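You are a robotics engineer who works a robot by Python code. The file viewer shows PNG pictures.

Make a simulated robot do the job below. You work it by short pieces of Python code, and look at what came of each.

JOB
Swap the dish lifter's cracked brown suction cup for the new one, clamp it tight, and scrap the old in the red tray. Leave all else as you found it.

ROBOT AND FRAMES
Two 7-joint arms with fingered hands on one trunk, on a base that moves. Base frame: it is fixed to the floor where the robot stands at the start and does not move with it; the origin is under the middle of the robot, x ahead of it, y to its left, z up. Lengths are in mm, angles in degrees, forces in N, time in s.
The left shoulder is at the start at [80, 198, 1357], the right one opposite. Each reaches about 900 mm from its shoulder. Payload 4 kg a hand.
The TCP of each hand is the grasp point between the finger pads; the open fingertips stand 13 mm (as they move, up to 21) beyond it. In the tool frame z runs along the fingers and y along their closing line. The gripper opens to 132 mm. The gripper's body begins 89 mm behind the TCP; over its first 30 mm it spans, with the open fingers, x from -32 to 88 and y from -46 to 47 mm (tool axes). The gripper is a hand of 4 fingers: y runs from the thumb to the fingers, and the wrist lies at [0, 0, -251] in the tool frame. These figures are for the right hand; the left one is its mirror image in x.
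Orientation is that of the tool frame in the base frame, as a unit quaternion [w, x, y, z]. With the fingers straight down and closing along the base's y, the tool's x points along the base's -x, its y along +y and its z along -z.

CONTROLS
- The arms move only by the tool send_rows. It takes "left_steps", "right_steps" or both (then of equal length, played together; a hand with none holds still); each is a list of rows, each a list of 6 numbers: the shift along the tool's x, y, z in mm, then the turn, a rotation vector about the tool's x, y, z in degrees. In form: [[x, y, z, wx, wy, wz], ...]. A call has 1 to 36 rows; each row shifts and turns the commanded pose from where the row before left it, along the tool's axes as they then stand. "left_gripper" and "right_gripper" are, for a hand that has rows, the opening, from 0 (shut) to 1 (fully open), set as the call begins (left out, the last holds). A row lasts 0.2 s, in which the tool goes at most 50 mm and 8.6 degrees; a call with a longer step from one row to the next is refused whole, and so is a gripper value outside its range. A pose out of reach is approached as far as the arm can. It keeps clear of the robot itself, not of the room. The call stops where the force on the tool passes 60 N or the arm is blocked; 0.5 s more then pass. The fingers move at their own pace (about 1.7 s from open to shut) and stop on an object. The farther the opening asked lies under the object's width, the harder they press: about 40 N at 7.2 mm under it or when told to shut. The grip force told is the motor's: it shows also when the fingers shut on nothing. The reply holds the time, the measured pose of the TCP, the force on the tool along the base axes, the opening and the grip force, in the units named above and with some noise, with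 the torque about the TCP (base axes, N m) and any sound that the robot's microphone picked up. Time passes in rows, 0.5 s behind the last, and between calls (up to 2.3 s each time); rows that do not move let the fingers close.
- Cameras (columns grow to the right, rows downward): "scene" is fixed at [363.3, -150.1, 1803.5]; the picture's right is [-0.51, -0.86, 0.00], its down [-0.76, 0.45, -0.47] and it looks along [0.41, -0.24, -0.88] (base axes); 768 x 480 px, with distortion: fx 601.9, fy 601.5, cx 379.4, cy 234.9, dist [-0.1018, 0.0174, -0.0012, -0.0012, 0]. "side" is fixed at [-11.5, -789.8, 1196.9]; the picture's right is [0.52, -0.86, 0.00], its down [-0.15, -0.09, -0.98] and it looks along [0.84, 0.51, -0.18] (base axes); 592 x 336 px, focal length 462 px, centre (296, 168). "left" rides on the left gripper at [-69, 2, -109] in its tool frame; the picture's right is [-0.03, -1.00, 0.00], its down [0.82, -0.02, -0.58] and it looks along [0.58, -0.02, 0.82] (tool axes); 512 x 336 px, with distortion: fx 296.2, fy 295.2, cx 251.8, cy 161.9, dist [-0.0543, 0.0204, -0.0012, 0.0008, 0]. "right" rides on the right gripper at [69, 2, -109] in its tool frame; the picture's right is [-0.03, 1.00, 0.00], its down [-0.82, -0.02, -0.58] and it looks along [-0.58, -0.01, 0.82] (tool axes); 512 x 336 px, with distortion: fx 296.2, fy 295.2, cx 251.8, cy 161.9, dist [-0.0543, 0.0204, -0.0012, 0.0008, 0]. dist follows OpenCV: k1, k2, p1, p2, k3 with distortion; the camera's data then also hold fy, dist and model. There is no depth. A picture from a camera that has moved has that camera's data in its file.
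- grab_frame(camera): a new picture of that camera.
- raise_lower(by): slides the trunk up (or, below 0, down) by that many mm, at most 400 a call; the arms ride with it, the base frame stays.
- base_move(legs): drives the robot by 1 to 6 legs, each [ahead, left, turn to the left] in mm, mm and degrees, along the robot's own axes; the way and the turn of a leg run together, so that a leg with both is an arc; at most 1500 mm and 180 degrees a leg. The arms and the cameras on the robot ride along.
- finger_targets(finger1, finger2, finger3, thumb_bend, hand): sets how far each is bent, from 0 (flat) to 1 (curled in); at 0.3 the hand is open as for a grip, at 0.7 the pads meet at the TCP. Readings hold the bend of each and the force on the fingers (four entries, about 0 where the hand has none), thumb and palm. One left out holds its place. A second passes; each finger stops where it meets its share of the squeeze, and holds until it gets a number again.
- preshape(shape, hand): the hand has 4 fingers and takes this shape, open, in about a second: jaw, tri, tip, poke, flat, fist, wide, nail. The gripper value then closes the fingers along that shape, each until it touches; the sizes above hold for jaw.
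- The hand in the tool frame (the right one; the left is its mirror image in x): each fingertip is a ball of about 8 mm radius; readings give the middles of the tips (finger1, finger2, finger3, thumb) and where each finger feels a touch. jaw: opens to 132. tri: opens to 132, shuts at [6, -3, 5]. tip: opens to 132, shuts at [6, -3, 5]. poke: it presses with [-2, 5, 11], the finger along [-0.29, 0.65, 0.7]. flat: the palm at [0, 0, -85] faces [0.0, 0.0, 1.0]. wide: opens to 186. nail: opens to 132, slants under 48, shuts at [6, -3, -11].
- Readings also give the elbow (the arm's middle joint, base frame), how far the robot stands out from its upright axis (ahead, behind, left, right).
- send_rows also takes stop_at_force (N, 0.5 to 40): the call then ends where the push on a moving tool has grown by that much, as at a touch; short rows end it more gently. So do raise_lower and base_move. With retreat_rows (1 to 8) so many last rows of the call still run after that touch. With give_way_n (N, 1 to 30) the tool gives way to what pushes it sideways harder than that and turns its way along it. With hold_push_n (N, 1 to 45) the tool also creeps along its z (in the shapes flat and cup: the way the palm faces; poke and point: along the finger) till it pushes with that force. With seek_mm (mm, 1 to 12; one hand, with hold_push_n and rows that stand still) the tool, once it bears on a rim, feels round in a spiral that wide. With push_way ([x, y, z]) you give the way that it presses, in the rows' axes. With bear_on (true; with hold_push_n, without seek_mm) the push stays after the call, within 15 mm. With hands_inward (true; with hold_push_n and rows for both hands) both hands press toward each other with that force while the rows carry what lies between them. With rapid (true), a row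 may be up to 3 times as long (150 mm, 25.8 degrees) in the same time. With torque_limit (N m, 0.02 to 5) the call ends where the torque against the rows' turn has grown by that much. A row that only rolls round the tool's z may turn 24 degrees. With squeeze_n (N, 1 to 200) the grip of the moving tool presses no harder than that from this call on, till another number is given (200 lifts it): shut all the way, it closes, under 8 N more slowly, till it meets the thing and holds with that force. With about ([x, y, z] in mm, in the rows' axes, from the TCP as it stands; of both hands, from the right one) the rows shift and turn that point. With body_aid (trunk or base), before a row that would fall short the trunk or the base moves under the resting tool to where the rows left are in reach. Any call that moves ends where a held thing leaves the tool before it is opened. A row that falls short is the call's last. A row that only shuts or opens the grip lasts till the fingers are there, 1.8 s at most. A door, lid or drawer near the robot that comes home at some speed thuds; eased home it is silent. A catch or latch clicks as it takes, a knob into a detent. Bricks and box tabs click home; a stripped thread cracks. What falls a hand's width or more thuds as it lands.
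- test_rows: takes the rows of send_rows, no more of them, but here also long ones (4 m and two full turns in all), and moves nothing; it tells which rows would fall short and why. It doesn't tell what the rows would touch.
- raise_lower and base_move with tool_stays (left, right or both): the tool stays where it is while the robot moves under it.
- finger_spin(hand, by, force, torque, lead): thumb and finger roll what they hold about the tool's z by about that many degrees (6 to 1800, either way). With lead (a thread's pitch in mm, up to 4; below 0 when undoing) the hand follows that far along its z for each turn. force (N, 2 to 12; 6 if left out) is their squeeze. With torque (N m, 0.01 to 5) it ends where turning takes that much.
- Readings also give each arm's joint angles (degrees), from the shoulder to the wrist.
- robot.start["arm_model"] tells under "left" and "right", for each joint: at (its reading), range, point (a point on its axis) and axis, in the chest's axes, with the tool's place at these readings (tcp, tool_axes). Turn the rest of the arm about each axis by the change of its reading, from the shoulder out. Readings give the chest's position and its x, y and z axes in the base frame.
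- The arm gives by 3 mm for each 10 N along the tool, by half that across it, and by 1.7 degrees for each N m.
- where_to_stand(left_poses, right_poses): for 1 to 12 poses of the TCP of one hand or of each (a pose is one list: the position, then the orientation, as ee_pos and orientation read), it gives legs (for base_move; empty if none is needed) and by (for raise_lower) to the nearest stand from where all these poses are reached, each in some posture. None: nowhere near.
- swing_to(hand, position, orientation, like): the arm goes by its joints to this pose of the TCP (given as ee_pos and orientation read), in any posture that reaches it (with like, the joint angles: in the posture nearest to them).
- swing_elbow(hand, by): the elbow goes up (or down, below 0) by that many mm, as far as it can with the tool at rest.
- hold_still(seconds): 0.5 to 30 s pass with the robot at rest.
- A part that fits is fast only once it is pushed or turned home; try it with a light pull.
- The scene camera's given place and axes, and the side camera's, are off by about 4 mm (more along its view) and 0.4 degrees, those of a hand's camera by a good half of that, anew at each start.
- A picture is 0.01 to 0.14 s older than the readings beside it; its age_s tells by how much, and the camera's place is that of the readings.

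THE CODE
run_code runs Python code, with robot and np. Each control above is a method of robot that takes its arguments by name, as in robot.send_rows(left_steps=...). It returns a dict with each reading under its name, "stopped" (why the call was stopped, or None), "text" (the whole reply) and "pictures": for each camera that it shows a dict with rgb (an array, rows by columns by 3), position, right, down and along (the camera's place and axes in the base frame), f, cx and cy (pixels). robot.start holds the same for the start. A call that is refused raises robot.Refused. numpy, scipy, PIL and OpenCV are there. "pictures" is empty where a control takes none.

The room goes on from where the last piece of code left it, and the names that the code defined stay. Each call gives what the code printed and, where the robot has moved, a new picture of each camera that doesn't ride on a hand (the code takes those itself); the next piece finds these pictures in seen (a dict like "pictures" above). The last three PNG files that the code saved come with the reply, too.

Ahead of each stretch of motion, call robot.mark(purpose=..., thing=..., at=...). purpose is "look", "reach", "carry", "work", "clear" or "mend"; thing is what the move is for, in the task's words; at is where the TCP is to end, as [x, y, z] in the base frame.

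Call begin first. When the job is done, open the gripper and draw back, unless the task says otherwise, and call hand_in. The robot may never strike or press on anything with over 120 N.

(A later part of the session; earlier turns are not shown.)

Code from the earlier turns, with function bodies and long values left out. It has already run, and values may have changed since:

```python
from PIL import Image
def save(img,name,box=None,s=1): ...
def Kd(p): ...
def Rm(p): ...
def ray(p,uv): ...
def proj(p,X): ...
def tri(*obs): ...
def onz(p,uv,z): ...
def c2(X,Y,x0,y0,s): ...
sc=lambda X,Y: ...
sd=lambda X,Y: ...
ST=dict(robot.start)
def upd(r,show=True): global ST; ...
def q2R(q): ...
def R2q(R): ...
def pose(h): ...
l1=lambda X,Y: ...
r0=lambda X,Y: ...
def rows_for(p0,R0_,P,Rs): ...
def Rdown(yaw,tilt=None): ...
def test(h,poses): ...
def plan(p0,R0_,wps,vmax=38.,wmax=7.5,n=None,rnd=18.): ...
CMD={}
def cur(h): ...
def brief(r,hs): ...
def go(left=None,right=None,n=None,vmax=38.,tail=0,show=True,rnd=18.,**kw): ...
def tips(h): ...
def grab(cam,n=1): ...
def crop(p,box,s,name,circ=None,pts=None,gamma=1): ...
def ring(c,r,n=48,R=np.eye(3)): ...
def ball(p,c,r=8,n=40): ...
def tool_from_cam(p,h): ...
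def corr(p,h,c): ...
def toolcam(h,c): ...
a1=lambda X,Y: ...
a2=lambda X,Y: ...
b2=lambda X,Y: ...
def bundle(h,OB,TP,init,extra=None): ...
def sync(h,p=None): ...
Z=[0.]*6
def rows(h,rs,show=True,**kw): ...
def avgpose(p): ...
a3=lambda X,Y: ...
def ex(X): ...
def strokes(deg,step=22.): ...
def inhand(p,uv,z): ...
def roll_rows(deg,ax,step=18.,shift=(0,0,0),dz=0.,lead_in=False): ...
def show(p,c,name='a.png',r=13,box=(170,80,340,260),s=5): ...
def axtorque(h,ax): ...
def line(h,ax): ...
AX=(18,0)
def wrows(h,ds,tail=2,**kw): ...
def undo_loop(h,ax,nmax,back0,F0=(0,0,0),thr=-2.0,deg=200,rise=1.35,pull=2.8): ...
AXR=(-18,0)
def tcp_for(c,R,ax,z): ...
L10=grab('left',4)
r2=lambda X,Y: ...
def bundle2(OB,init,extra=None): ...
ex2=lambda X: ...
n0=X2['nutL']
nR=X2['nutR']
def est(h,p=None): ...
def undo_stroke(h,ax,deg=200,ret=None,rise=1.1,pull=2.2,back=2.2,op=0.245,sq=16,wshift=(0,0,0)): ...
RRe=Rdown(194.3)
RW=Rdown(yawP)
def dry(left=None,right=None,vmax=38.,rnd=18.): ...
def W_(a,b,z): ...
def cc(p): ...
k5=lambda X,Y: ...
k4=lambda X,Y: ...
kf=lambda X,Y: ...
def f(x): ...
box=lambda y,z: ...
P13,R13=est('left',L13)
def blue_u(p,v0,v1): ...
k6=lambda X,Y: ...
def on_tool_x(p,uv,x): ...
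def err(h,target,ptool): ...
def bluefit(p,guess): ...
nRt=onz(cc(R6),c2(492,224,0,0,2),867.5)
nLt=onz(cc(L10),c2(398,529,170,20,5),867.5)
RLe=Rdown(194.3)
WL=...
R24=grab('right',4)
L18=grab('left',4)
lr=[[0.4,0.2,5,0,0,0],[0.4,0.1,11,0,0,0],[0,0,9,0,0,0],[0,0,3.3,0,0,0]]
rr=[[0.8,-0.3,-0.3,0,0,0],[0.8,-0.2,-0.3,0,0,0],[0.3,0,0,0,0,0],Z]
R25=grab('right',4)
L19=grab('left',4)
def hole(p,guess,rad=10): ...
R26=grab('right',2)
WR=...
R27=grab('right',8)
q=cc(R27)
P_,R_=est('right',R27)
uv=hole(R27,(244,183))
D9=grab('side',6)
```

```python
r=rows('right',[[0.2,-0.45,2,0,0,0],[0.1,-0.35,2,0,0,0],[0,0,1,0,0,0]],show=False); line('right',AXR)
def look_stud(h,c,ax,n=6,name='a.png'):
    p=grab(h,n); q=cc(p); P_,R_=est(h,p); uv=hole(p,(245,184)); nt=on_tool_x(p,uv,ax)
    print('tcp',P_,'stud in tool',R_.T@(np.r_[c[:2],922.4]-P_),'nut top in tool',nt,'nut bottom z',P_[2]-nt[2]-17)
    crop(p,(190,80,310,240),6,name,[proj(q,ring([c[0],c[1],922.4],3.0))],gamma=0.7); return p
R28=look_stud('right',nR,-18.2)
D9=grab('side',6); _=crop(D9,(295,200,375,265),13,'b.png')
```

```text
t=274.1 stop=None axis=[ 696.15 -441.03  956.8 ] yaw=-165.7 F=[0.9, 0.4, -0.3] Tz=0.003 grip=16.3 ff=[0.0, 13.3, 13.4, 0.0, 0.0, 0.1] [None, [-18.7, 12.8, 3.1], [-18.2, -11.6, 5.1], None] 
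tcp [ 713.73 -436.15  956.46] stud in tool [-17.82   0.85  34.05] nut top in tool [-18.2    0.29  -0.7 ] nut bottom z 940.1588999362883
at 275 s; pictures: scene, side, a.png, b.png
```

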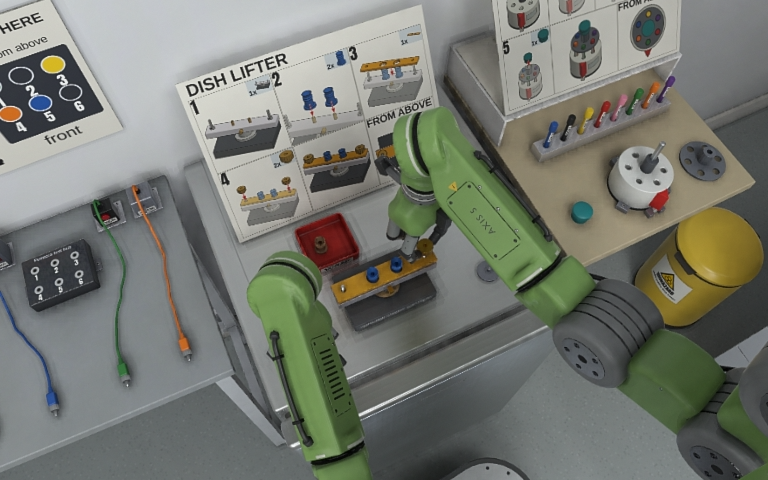

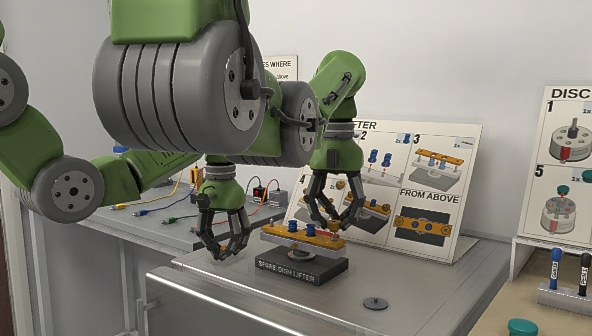

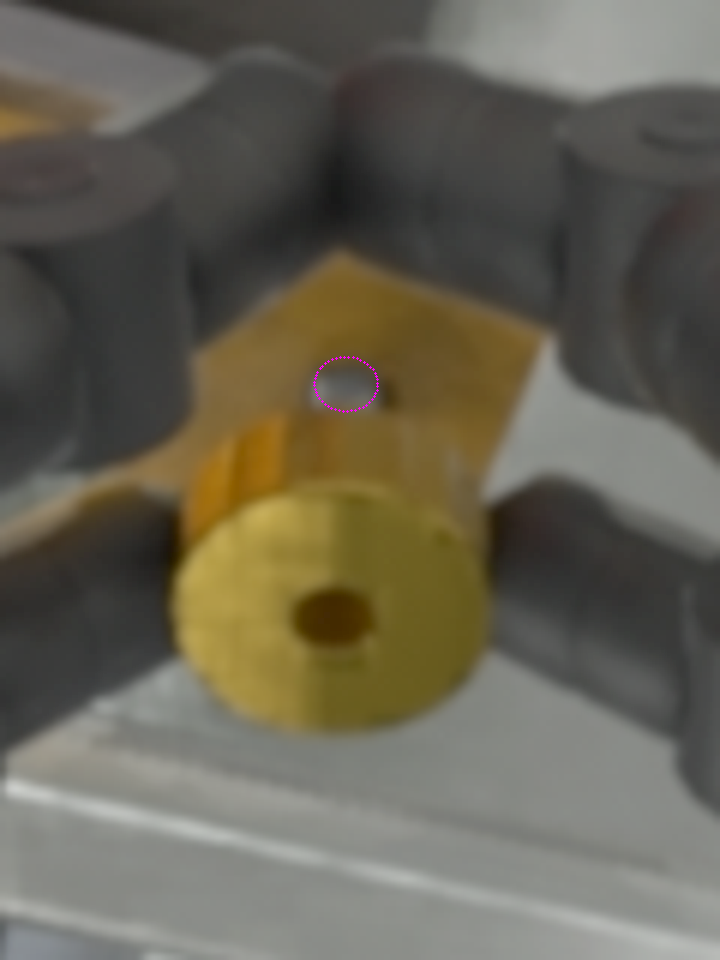

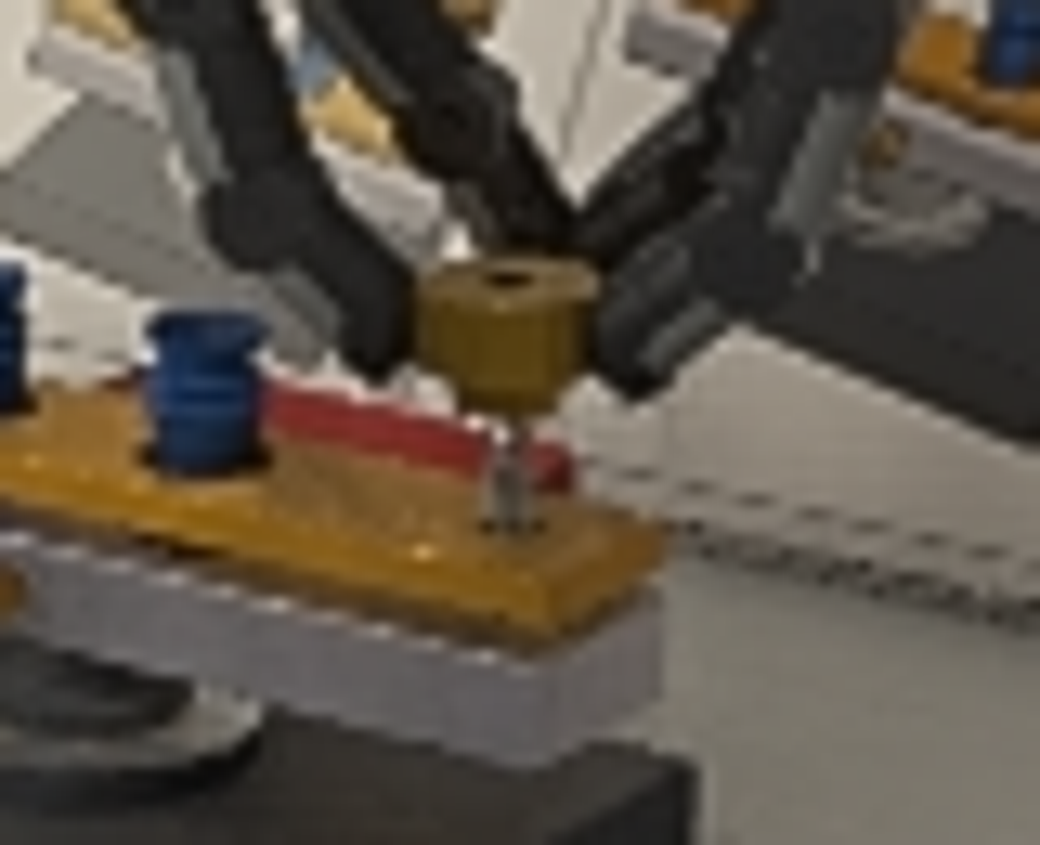

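```python
r=rows('right',[[0,0.3,1,0,0,0]]+[[0,0,1.5,0,0,0]]*8,stop_at_force=3,show=False); line('right',AXR)
R29=look_stud('right',nR,-18.2)
D9=grab('side',6); _=crop(D9,(295,200,375,265),13,'b.png')
```

```text
t=280.3 stop=stopped in row 9 (right hand): the force on the tool changed by as much as was asked; the commanded pose now lies on the row's line, as far along as the tool got axis=[ 696.65 -442.23  942.7 ] yaw=-165.7 F=[-2.4, -3.3, -1.1] Tz=-0.047 grip=15.8 ff=[0.0, 15.1, 13.1, 0.1, 0.0, 0.1] [None, [-19.2, 13.0, 3.7], [-18.1, -12.0, 3.3], None] 
tcp [ 714.01 -436.07  943.14] stud in tool [-18.12   0.88  20.71] nut top in tool [-18.2    0.65  -1.35] nut bottom z 927.4878277913087
at 282 s; pictures: scene, side, a.png, b.png
```

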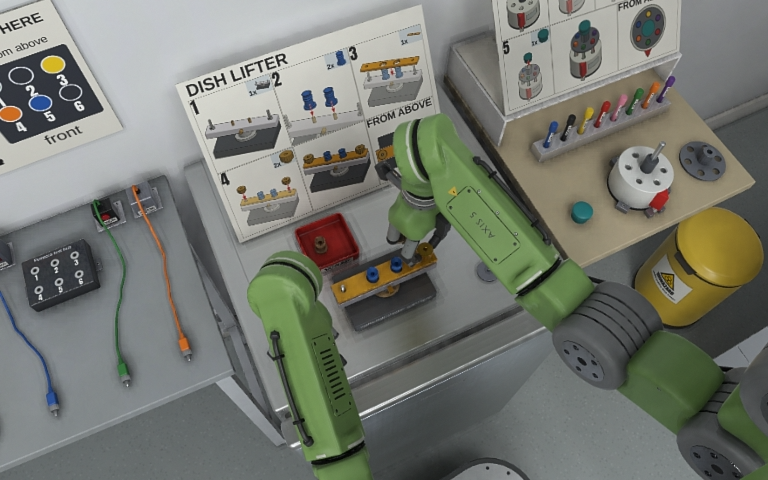

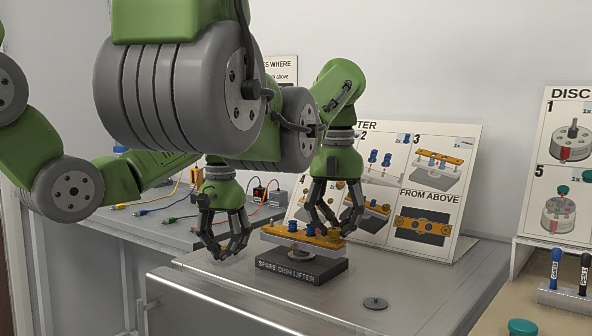

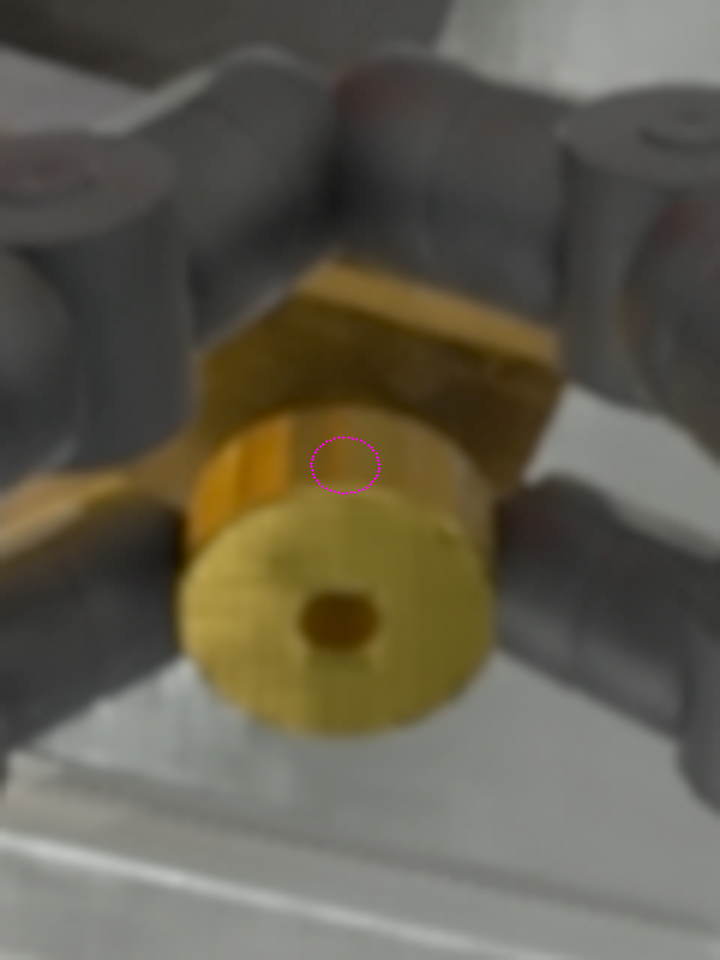

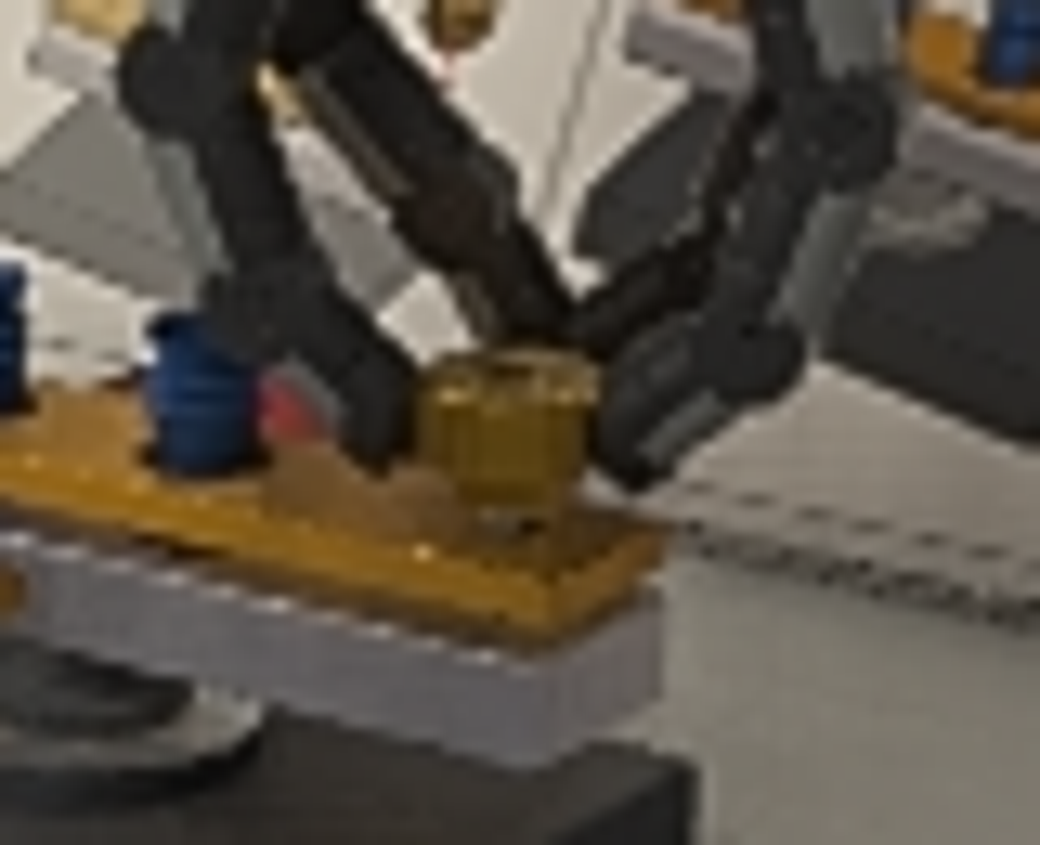

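```python
robot.mark(purpose='work',thing='screw down the right thumb nut',at=list(tcp_for(nR,RW,AXR,938.5)))
def nut_top(h,c):
    p=grab(h,2); o,v=ray(cc(p),hole(p,(245,184))); t=np.dot(c[:2]-o[:2],v[:2])/np.dot(v[:2],v[:2]); return round(float((o+t*v)[2]),1)
print('top',nut_top('right',nR))
sh=pose('right')[1].T@np.array([-0.35,-0.5,-0.9])
r=rows('right',roll_rows(220,AXR,step=14,shift=sh,dz=0.9)+[Z,Z],rapid=True,torque_limit=0.3,show=False); line('right',AXR); print(r.get('right_mean force'),[l for l in r['text'].split('\n') if not l.startswith(('left','right','time','trunk','robot','stands','chest'))])
print('top',nut_top('right',nR)); tightR=220
R30=grab('right',4); _=show(R30,nR)
D9=grab('side',6); _=crop(D9,(295,200,375,265),13,'b.png')
```

```text
top 944.7
t=285.9 stop=None axis=[ 696.21 -441.12  942.04] yaw=-25.8 F=[0.5, -1.3, 0.3] Tz=-0.003 grip=16.1 ff=[0.1, 13.9, 15.3, 0.0, 0.1, 0.0] [None, [-19.2, 11.9, 3.8], [-18.0, -11.7, 3.9], None] 
[-0.13, -0.68, 1.88] []
top 942.7
tcp [ 680.21 -433.15  941.66] thing in tool [-18.4   -0.24   2.09]
at 287 s; pictures: scene, side, a.png, b.png
```

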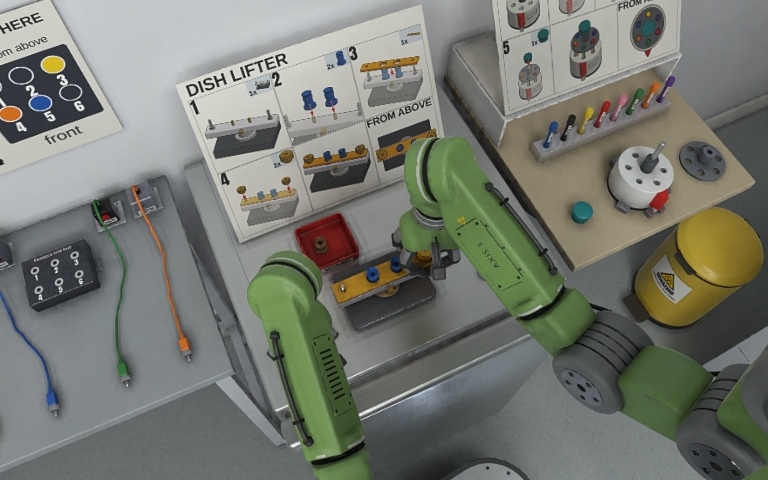

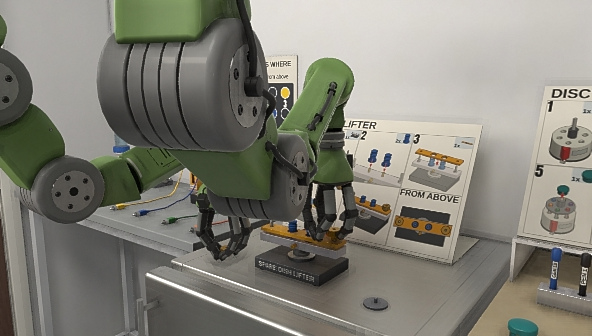

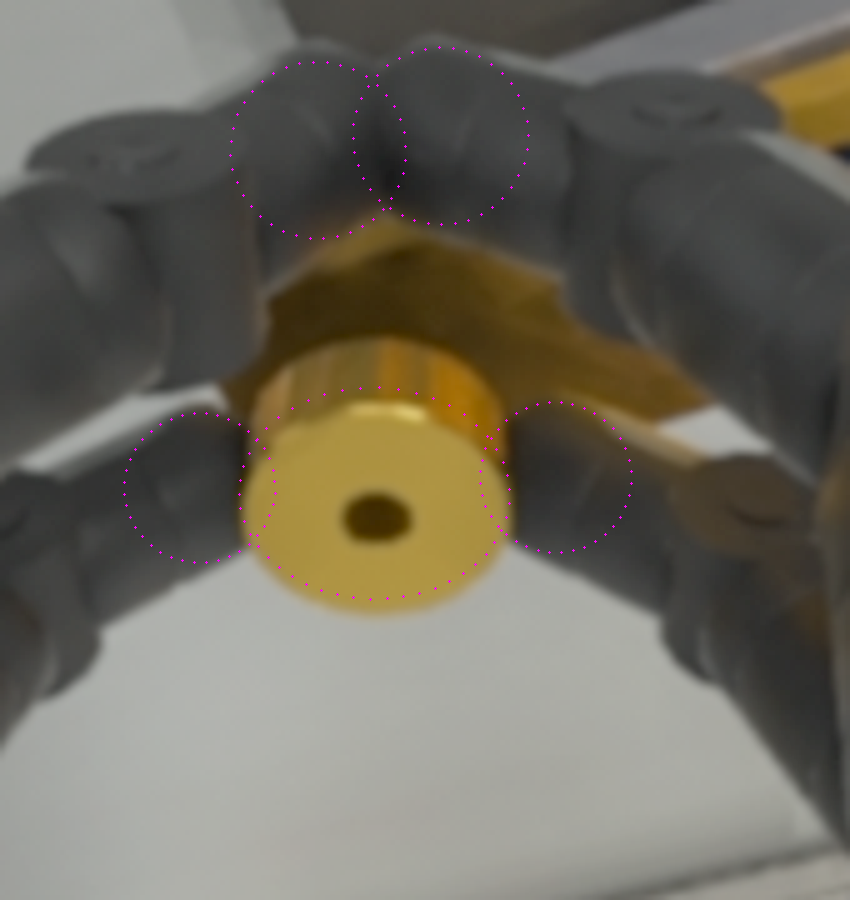

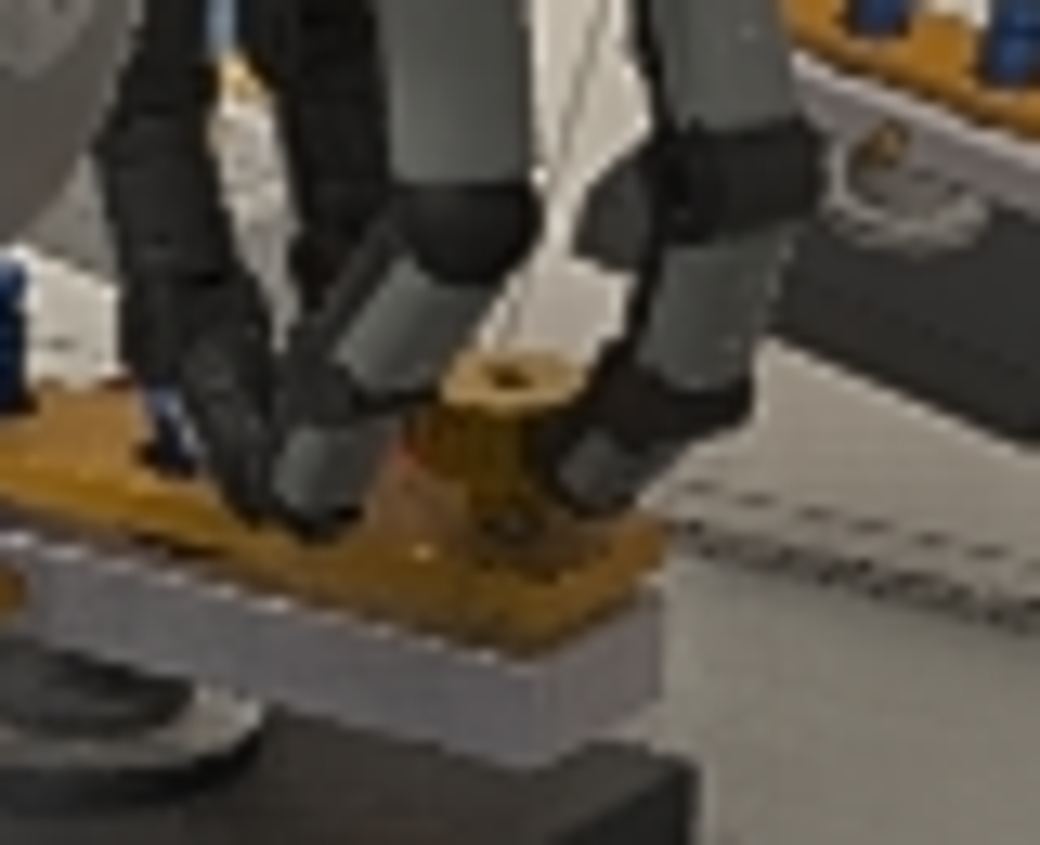

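```python
def extra_lines(r): return [l for l in r['text'].split('\n') if not l.startswith(('left','right','time','trunk','robot','stands','chest'))]
def tight_stroke(h,ax,c,deg=220,ret=220,drop=0.6,push=0.8,op=0.245,sq=16,wshift=(0,0,0),step=18,tl=0.25):
    sh=pose(h)[1].T@np.array(wshift,float)
    rows(h,[Z,Z]+roll_rows(-ret,ax,step=24,shift=sh,dz=-push),rapid=True,show=False,**{h+'_gripper':op})
    p,R=pose(h); s=f"  open: axis at {p+R@np.array([ax[0],ax[1],0])} F {ST[h+'_force']} {ST['stopped']}"
    if ST['stopped'] or np.linalg.norm(ST[h+'_force'])>4: print(s); return None
    r=rows(h,[Z,Z,Z]+roll_rows(deg,ax,step=step,dz=drop+push,shift=(0,0,0))+[Z,Z],rapid=True,torque_limit=tl,show=False,squeeze_n=sq,**{h+'_gripper':0.0}); print(s); line(h,ax)
    print('  mean F',r.get(h+'_mean force'),extra_lines(r),'top',nut_top(h,c))
    return r
F=np.array([-0.1,-0.7,1.9])
for i in range(4):
    r=tight_stroke('right',AXR,nR,wshift=np.clip([0.15*F[0],0.15*F[1],0],-1,1),push=1.2)
    if r is None or r['stopped']: break
    tightR+=220; F=np.array(r['right_mean force'])
print(tightR)
R30=grab('right',4); _=show(R30,nR)
D9=grab('side',6); _=crop(D9,(295,200,375,265),13,'b.png')
```

```text
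open: axis at [ 695.69 -441.67  941.08] F [-0.5, -0.2, 0.1] None
t=301.6 stop=None axis=[ 696.98 -441.09  941.12] yaw=-26.0 F=[-2.2, -1.3, 0.1] Tz=0.018 grip=15.9 ff=[0.0, 13.7, 15.1, 0.0, 0.0, 0.0] [None, [-17.6, 12.2, 5.3], [-18.3, -12.5, 5.0], None] 
  mean F [-2.26, -1.11, -0.67] [] top 943.6
  open: axis at [ 695.27 -440.8   940.1 ] F [0.4, -0.1, -0.4] None
t=310.6 stop=None axis=[ 696.11 -442.03  940.06] yaw=-26.5 F=[4.4, -1.2, -1.1] Tz=0.034 grip=16.4 ff=[0.1, 15.6, 14.0, 0.1, 0.0, 0.0] [None, [-18.3, 11.7, 5.4], [-18.9, -12.8, 4.7], None] 
  mean F [4.76, -1.13, -1.17] [] top 942.6
  open: axis at [ 696.75 -441.43  941.01] F [-0.3, -0.4, -0.2] None
t=320.3 stop=None axis=[ 696.96 -442.23  940.73] yaw=-26.1 F=[0.6, 1.4, -1.5] Tz=0.043 grip=16.2 ff=[0.0, 15.3, 13.8, 0.0, 0.0, 0.0] [None, [-18.3, 11.6, 5.0], [-18.6, -12.4, 5.1], None] 
  mean F [0.11, 1.3, -1.18] [] top 942.8
  open: axis at [ 695.15 -440.93  942.88] F [-0.4, -0.2, -0.3] None
t=329.3 stop=None axis=[ 696.96 -440.53  939.74] yaw=-26.1 F=[5.2, -0.7, 1.3] Tz=-0.020 grip=15.9 ff=[0.0, 16.1, 14.3, 0.0, 0.0, 0.0] [None, [-18.3, 12.6, 5.1], [-19.1, -12.3, 4.7], None] 
  mean F [4.64, -1.11, 1.39] [] top 941.7
1100
tcp [ 681.02 -433.37  939.8 ] thing in tool [-17.59  -0.25   0.33]
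at 331 s; pictures: scene, side, a.png, b.png
```

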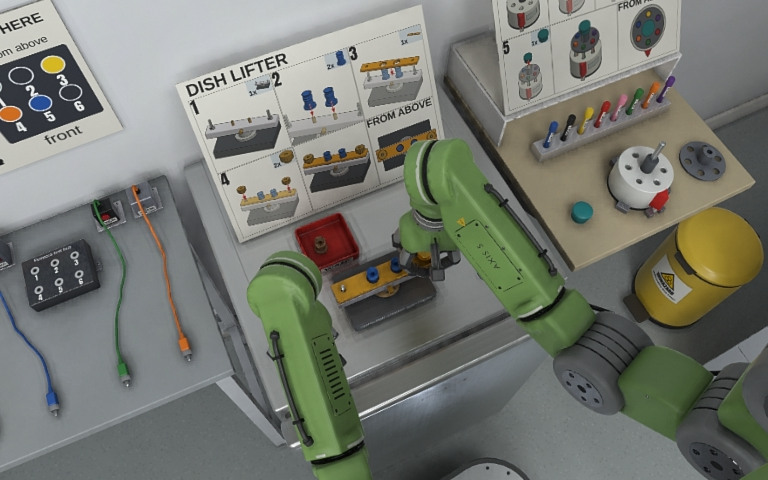

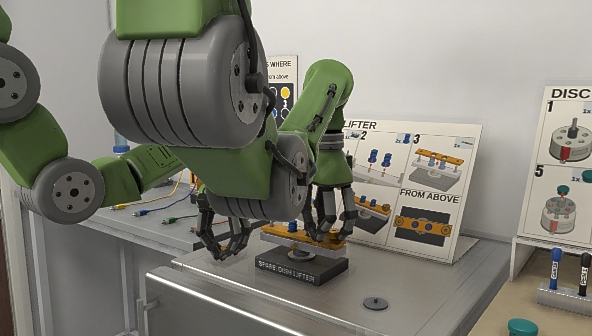

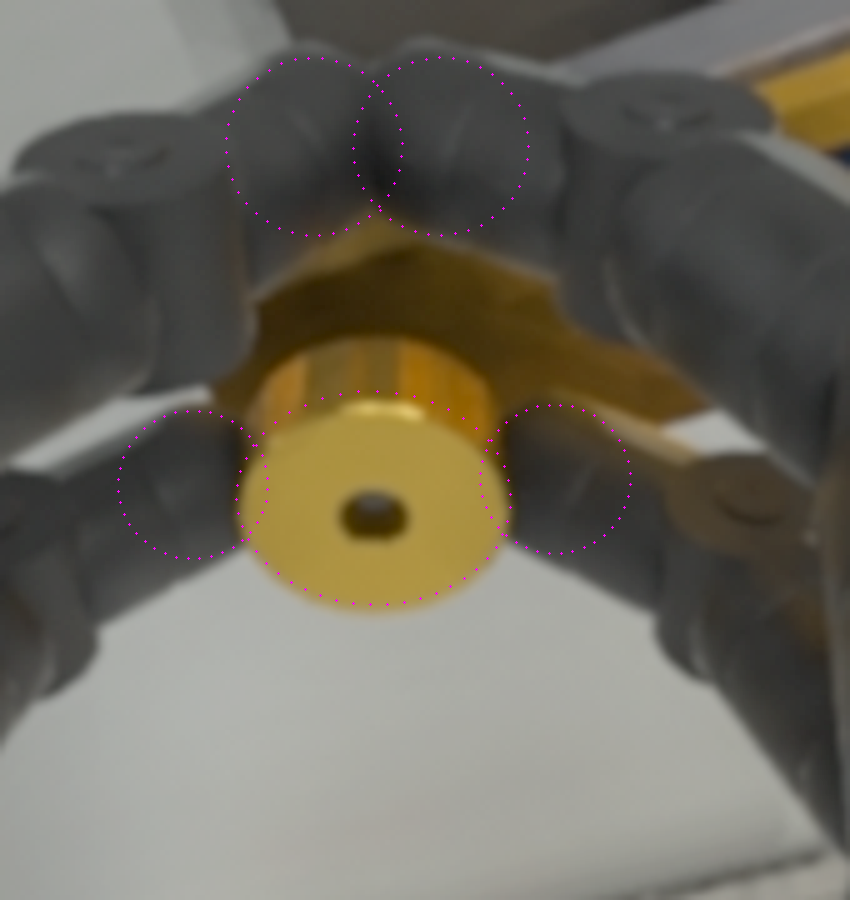

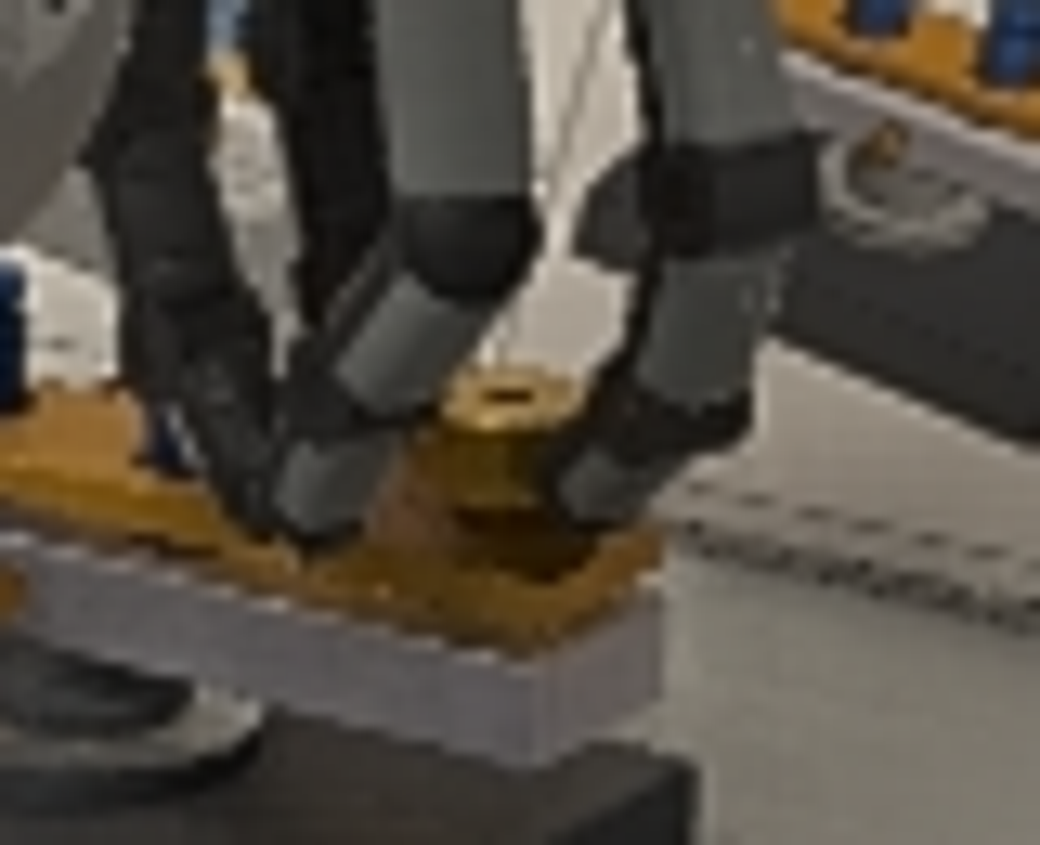

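```python
r=tight_stroke('right',AXR,nR,wshift=(0.4,-0.15,0),push=1.2,step=16,tl=0.2)
def snug(h,ax,c,ret=220,n=32,stepdeg=6,wshift=(0,0,0),sq=9,tl=0.15):
    sh=pose(h)[1].T@np.array(wshift,float)
    rows(h,[Z,Z]+roll_rows(-ret,ax,step=24,shift=sh,dz=-0.6),rapid=True,show=False,**{h+'_gripper':0.245})
    p,R=pose(h); print(f"  open: axis at {p+R@np.array([ax[0],ax[1],0])} F {ST[h+'_force']} {ST['stopped']}")
    r=rows(h,[Z,Z,Z,Z]+[[0,0,0.03,0,0,stepdeg]]*n,about=[ax[0],ax[1],0],torque_limit=tl,show=False,squeeze_n=sq,**{h+'_gripper':0.0}); line(h,ax); print(extra_lines(r),ST[h+'_wrist_torque'],'top',nut_top(h,c))
    return r
if r is not None and not r['stopped']:
    tightR+=220; F=np.array(r['right_mean force'])
    r=snug('right',AXR,nR,wshift=np.clip([0.1*F[0],0.1*F[1],0],-1,1))
R30=grab('right',4); _=show(R30,nR)
D9=grab('side',6); _=crop(D9,(255,200,375,275),10,'b.png')
```

```text
open: axis at [ 697.36 -441.87  940.7 ] F [1.0, -0.7, -0.2] None
t=345.7 stop=None axis=[ 696.55 -441.16  939.47] yaw=-26.2 F=[1.5, 0.6, -1.6] Tz=0.018 grip=16.1 ff=[0.0, 15.6, 14.2, 0.0, 0.1, 0.1] [None, [-18.4, 11.5, 4.5], [-19.0, -12.5, 4.5], None] 
  mean F [0.89, 1.06, -1.34] [] top 940.9
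  open: axis at [ 696.24 -441.46  937.14] F [0.4, -0.1, 0.2] None
t=358.9 stop=None axis=[ 696.09 -440.88  939.16] yaw=2.3 F=[0.8, -2.0, -2.5] Tz=0.147 grip=8.8 ff=[0.1, 7.1, 8.6, 0.1, 0.0, 0.1] [None, [-19.1, 12.0, 4.7], [-18.3, -13.2, 4.7], None] 
[] [0.02, 0.04, 0.11] top 940.6
tcp [ 678.58 -441.88  939.62] thing in tool [-18.12  -0.26  -0.03]
at 360 s; pictures: scene, side, a.png, b.png
```

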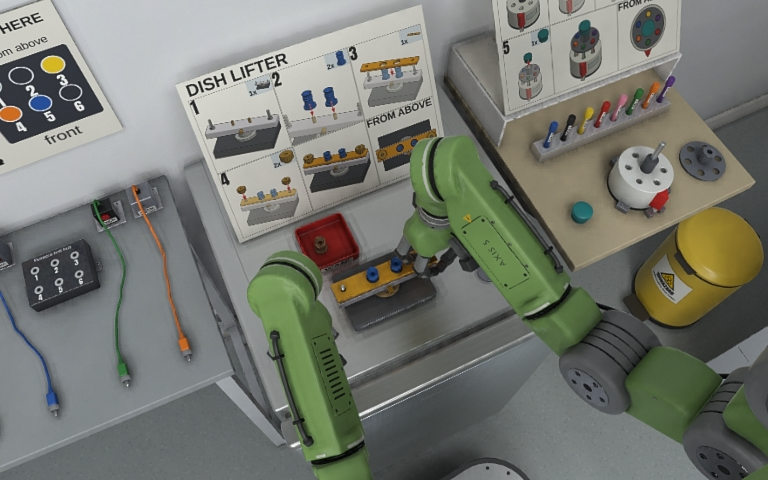

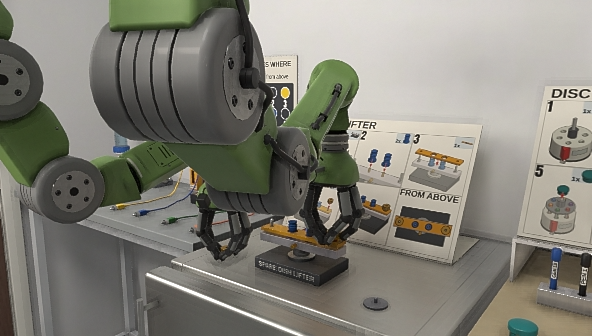

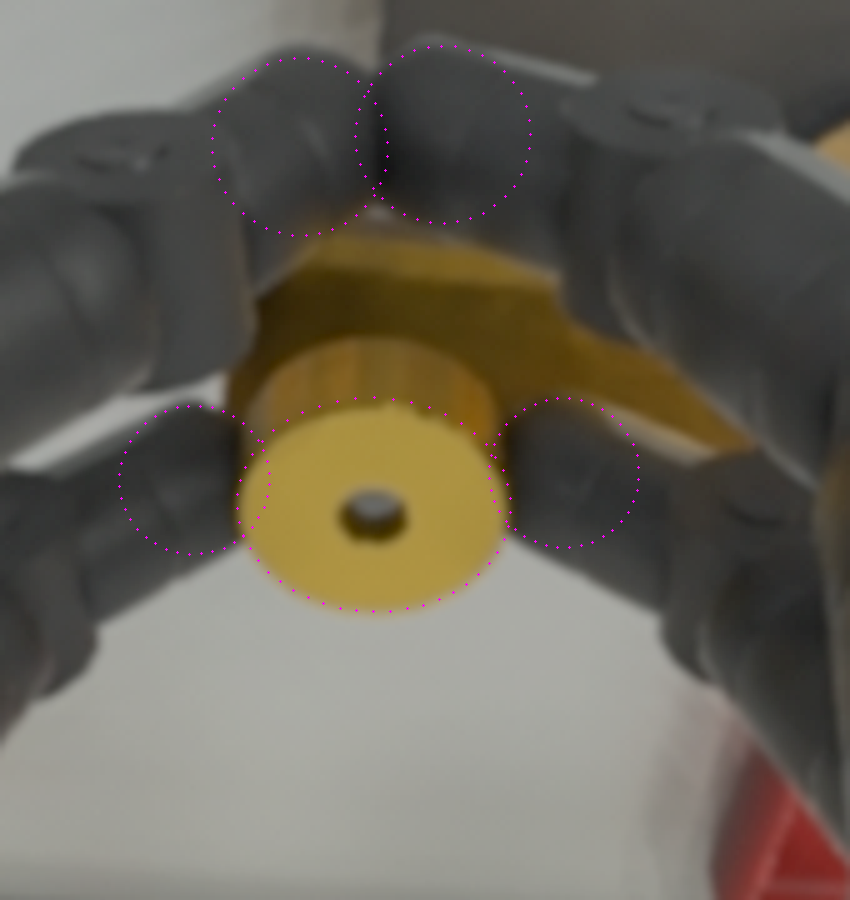

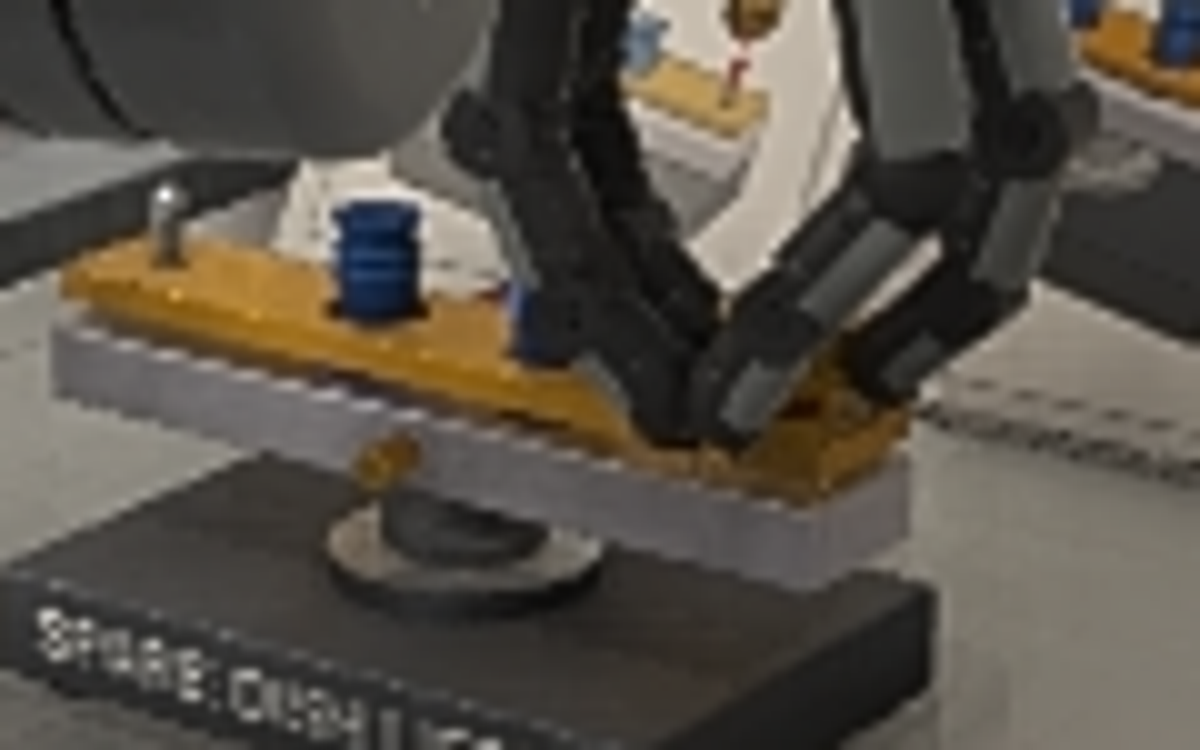

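```python
L20=grab('left',4); CMD['left']=est('left',L20)
WL=[(tcp_for(nLt,RLe,AX,960),RLe),(tcp_for(n0+[-4,15,0],RLe,AX,980),RLe),(tcp_for(n0,RLe,AX,974),RLe),(tcp_for(n0,RLe,AX,962),RLe)]
test('left',WL+[(tcp_for(n0,Rdown(y),AX,940),Rdown(y)) for y in (194.3,150,100,50,0,-25.7)])
uv=hole(L20,(247,188)); print(uv,on_tool_x(L20,uv,17.8))
```

```text
every row is in reach
left fingertips at the last pose, as now bent (base frame): [[745.0, -308.0, 937.0], [718.0, -283.0, 937.0], [703.0, -313.0, 937.0], [741.0, -317.0, 937.0]]
[246.71 188.25] [17.8  -0.26 -1.47]
at 363 s; pictures: scene, side
```

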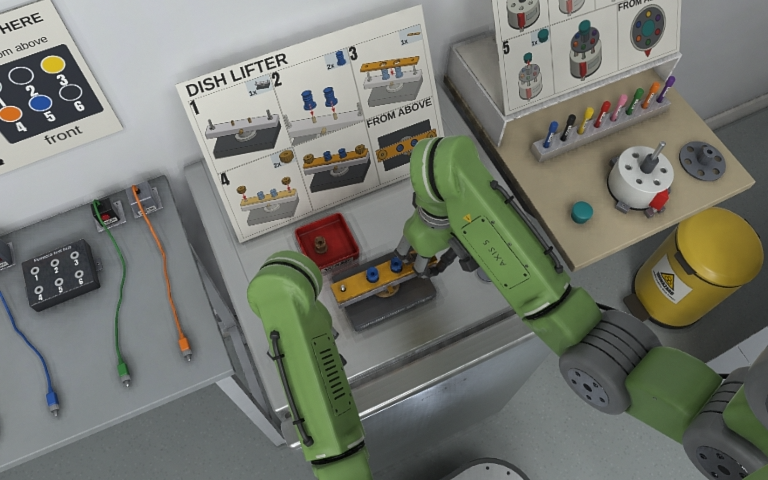

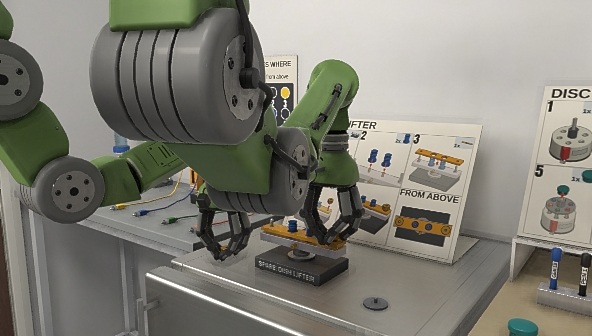

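```python
robot.mark(purpose='carry',thing='left thumb nut, onto its stud',at=list(tcp_for(n0,RLe,AX,943)))
r=go(left=WL,rnd=12,vmax=30,tail=1,show=False); line('left',AX); line('right',AXR)
L21=look_stud('left',n0,17.8)
D9=grab('side',6); _=crop(D9,(235,190,315,255),13,'b.png')
```

```text
t=365.2 stop=None axis=[ 711.14 -297.83  961.34] yaw=-165.6 F=[0.6, -0.2, -0.3] Tz=0.006 grip=15.6 ff=[0.0, 13.9, 13.8, 0.0, 0.1, 0.0] [None, [19.7, 11.6, 4.3], [17.5, -12.0, 3.7], None] 
t=365.2 stop=None axis=[ 695.98 -440.84  939.23] yaw=2.4 F=[0.7, -1.2, -2.0] Tz=0.122 grip=9.1 ff=[0.0, 7.1, 8.0, 0.0, 0.1, 0.0] [None, [-18.9, 11.8, 5.3], [-18.2, -12.2, 5.5], None] 
tcp [ 693.41 -302.61  961.73] stud in tool [17.81  0.01 39.39] nut top in tool [17.8  -0.32 -1.44] nut bottom z 946.1697508315538
at 367 s; pictures: scene, side, a.png, b.png
```

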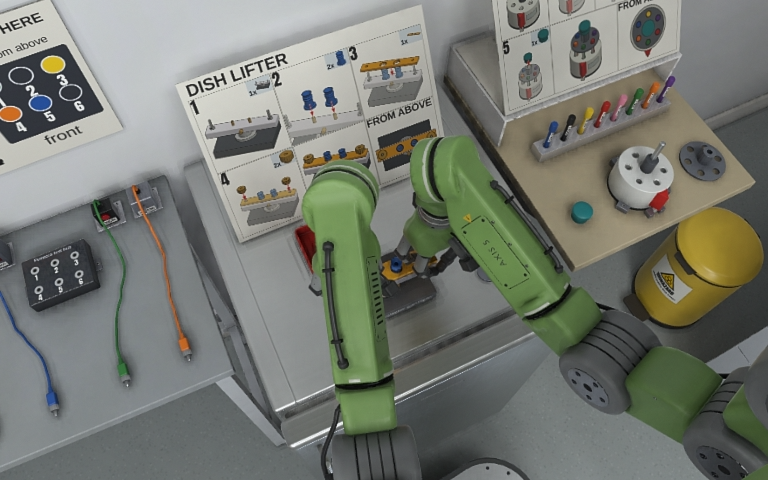

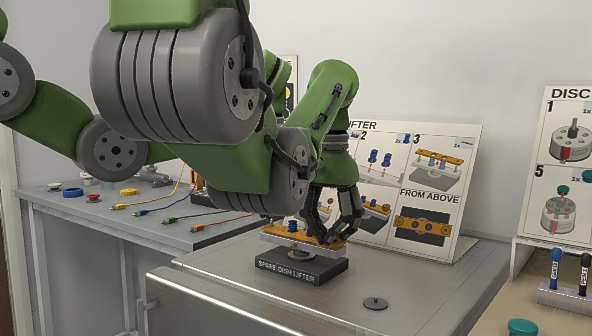

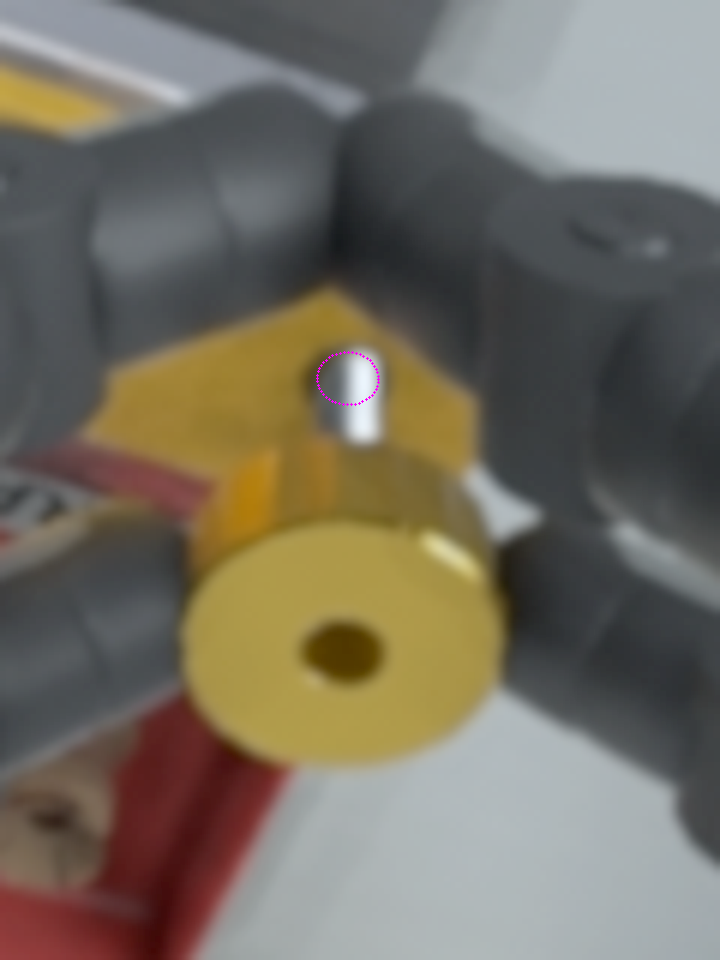

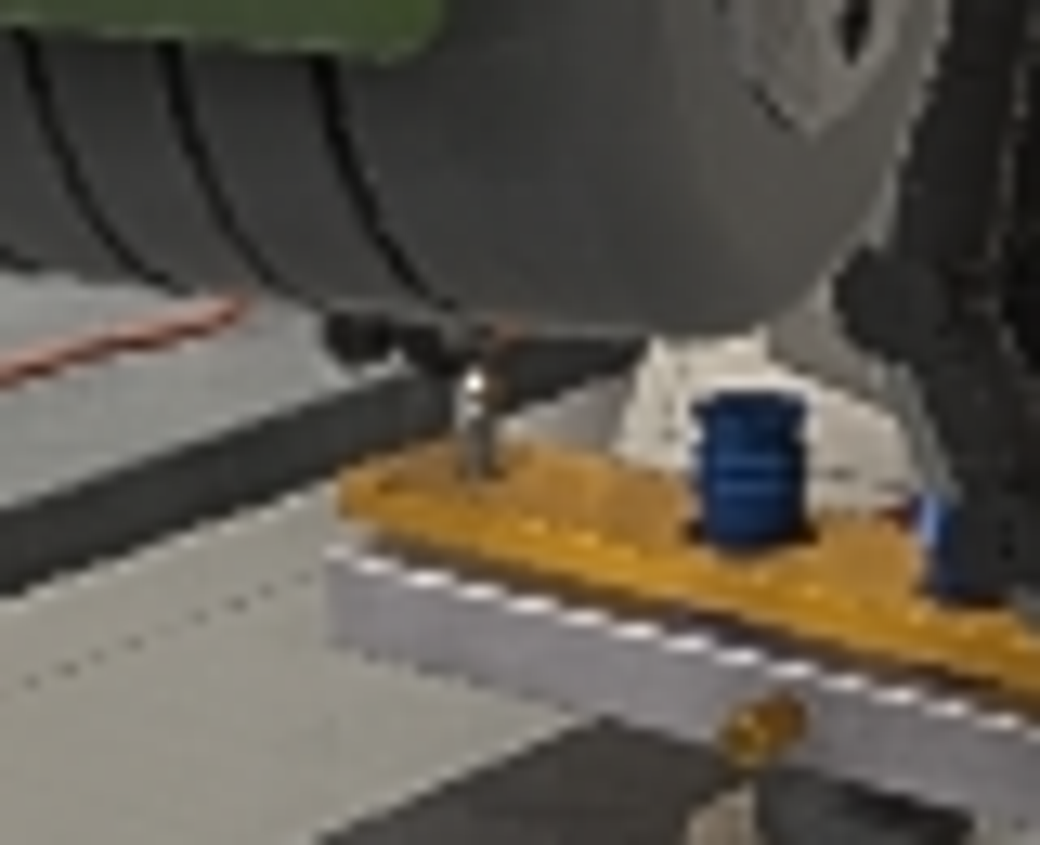

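```python
r=rows('left',[[0,0.15,2,0,0,0]]+[[0,0,2,0,0,0]]*2+[[0,0,1.5,0,0,0]]*10,stop_at_force=3,show=False); line('left',AX)
L22=look_stud('left',n0,17.8)
D9=grab('side',6); _=crop(D9,(235,190,315,255),13,'b.png')
```

```text
t=371.9 stop=stopped in row 13 (left hand): the force on the tool changed by as much as was asked; the commanded pose now lies on the row's line, as far along as the tool got axis=[ 710.94 -298.23  942.88] yaw=-165.6 F=[-1.2, 0.5, 2.6] Tz=0.006 grip=15.8 ff=[0.0, 14.3, 14.7, 0.0, 0.1, 0.0] [None, [19.8, 12.2, 4.2], [18.1, -13.4, 3.7], None] 
tcp [ 693.79 -302.74  942.24] stud in tool [17.52 -0.21 19.92] nut top in tool [17.8  -0.42 -1.71] nut bottom z 926.9514276855447
at 373 s; pictures: scene, side, a.png, b.png
```

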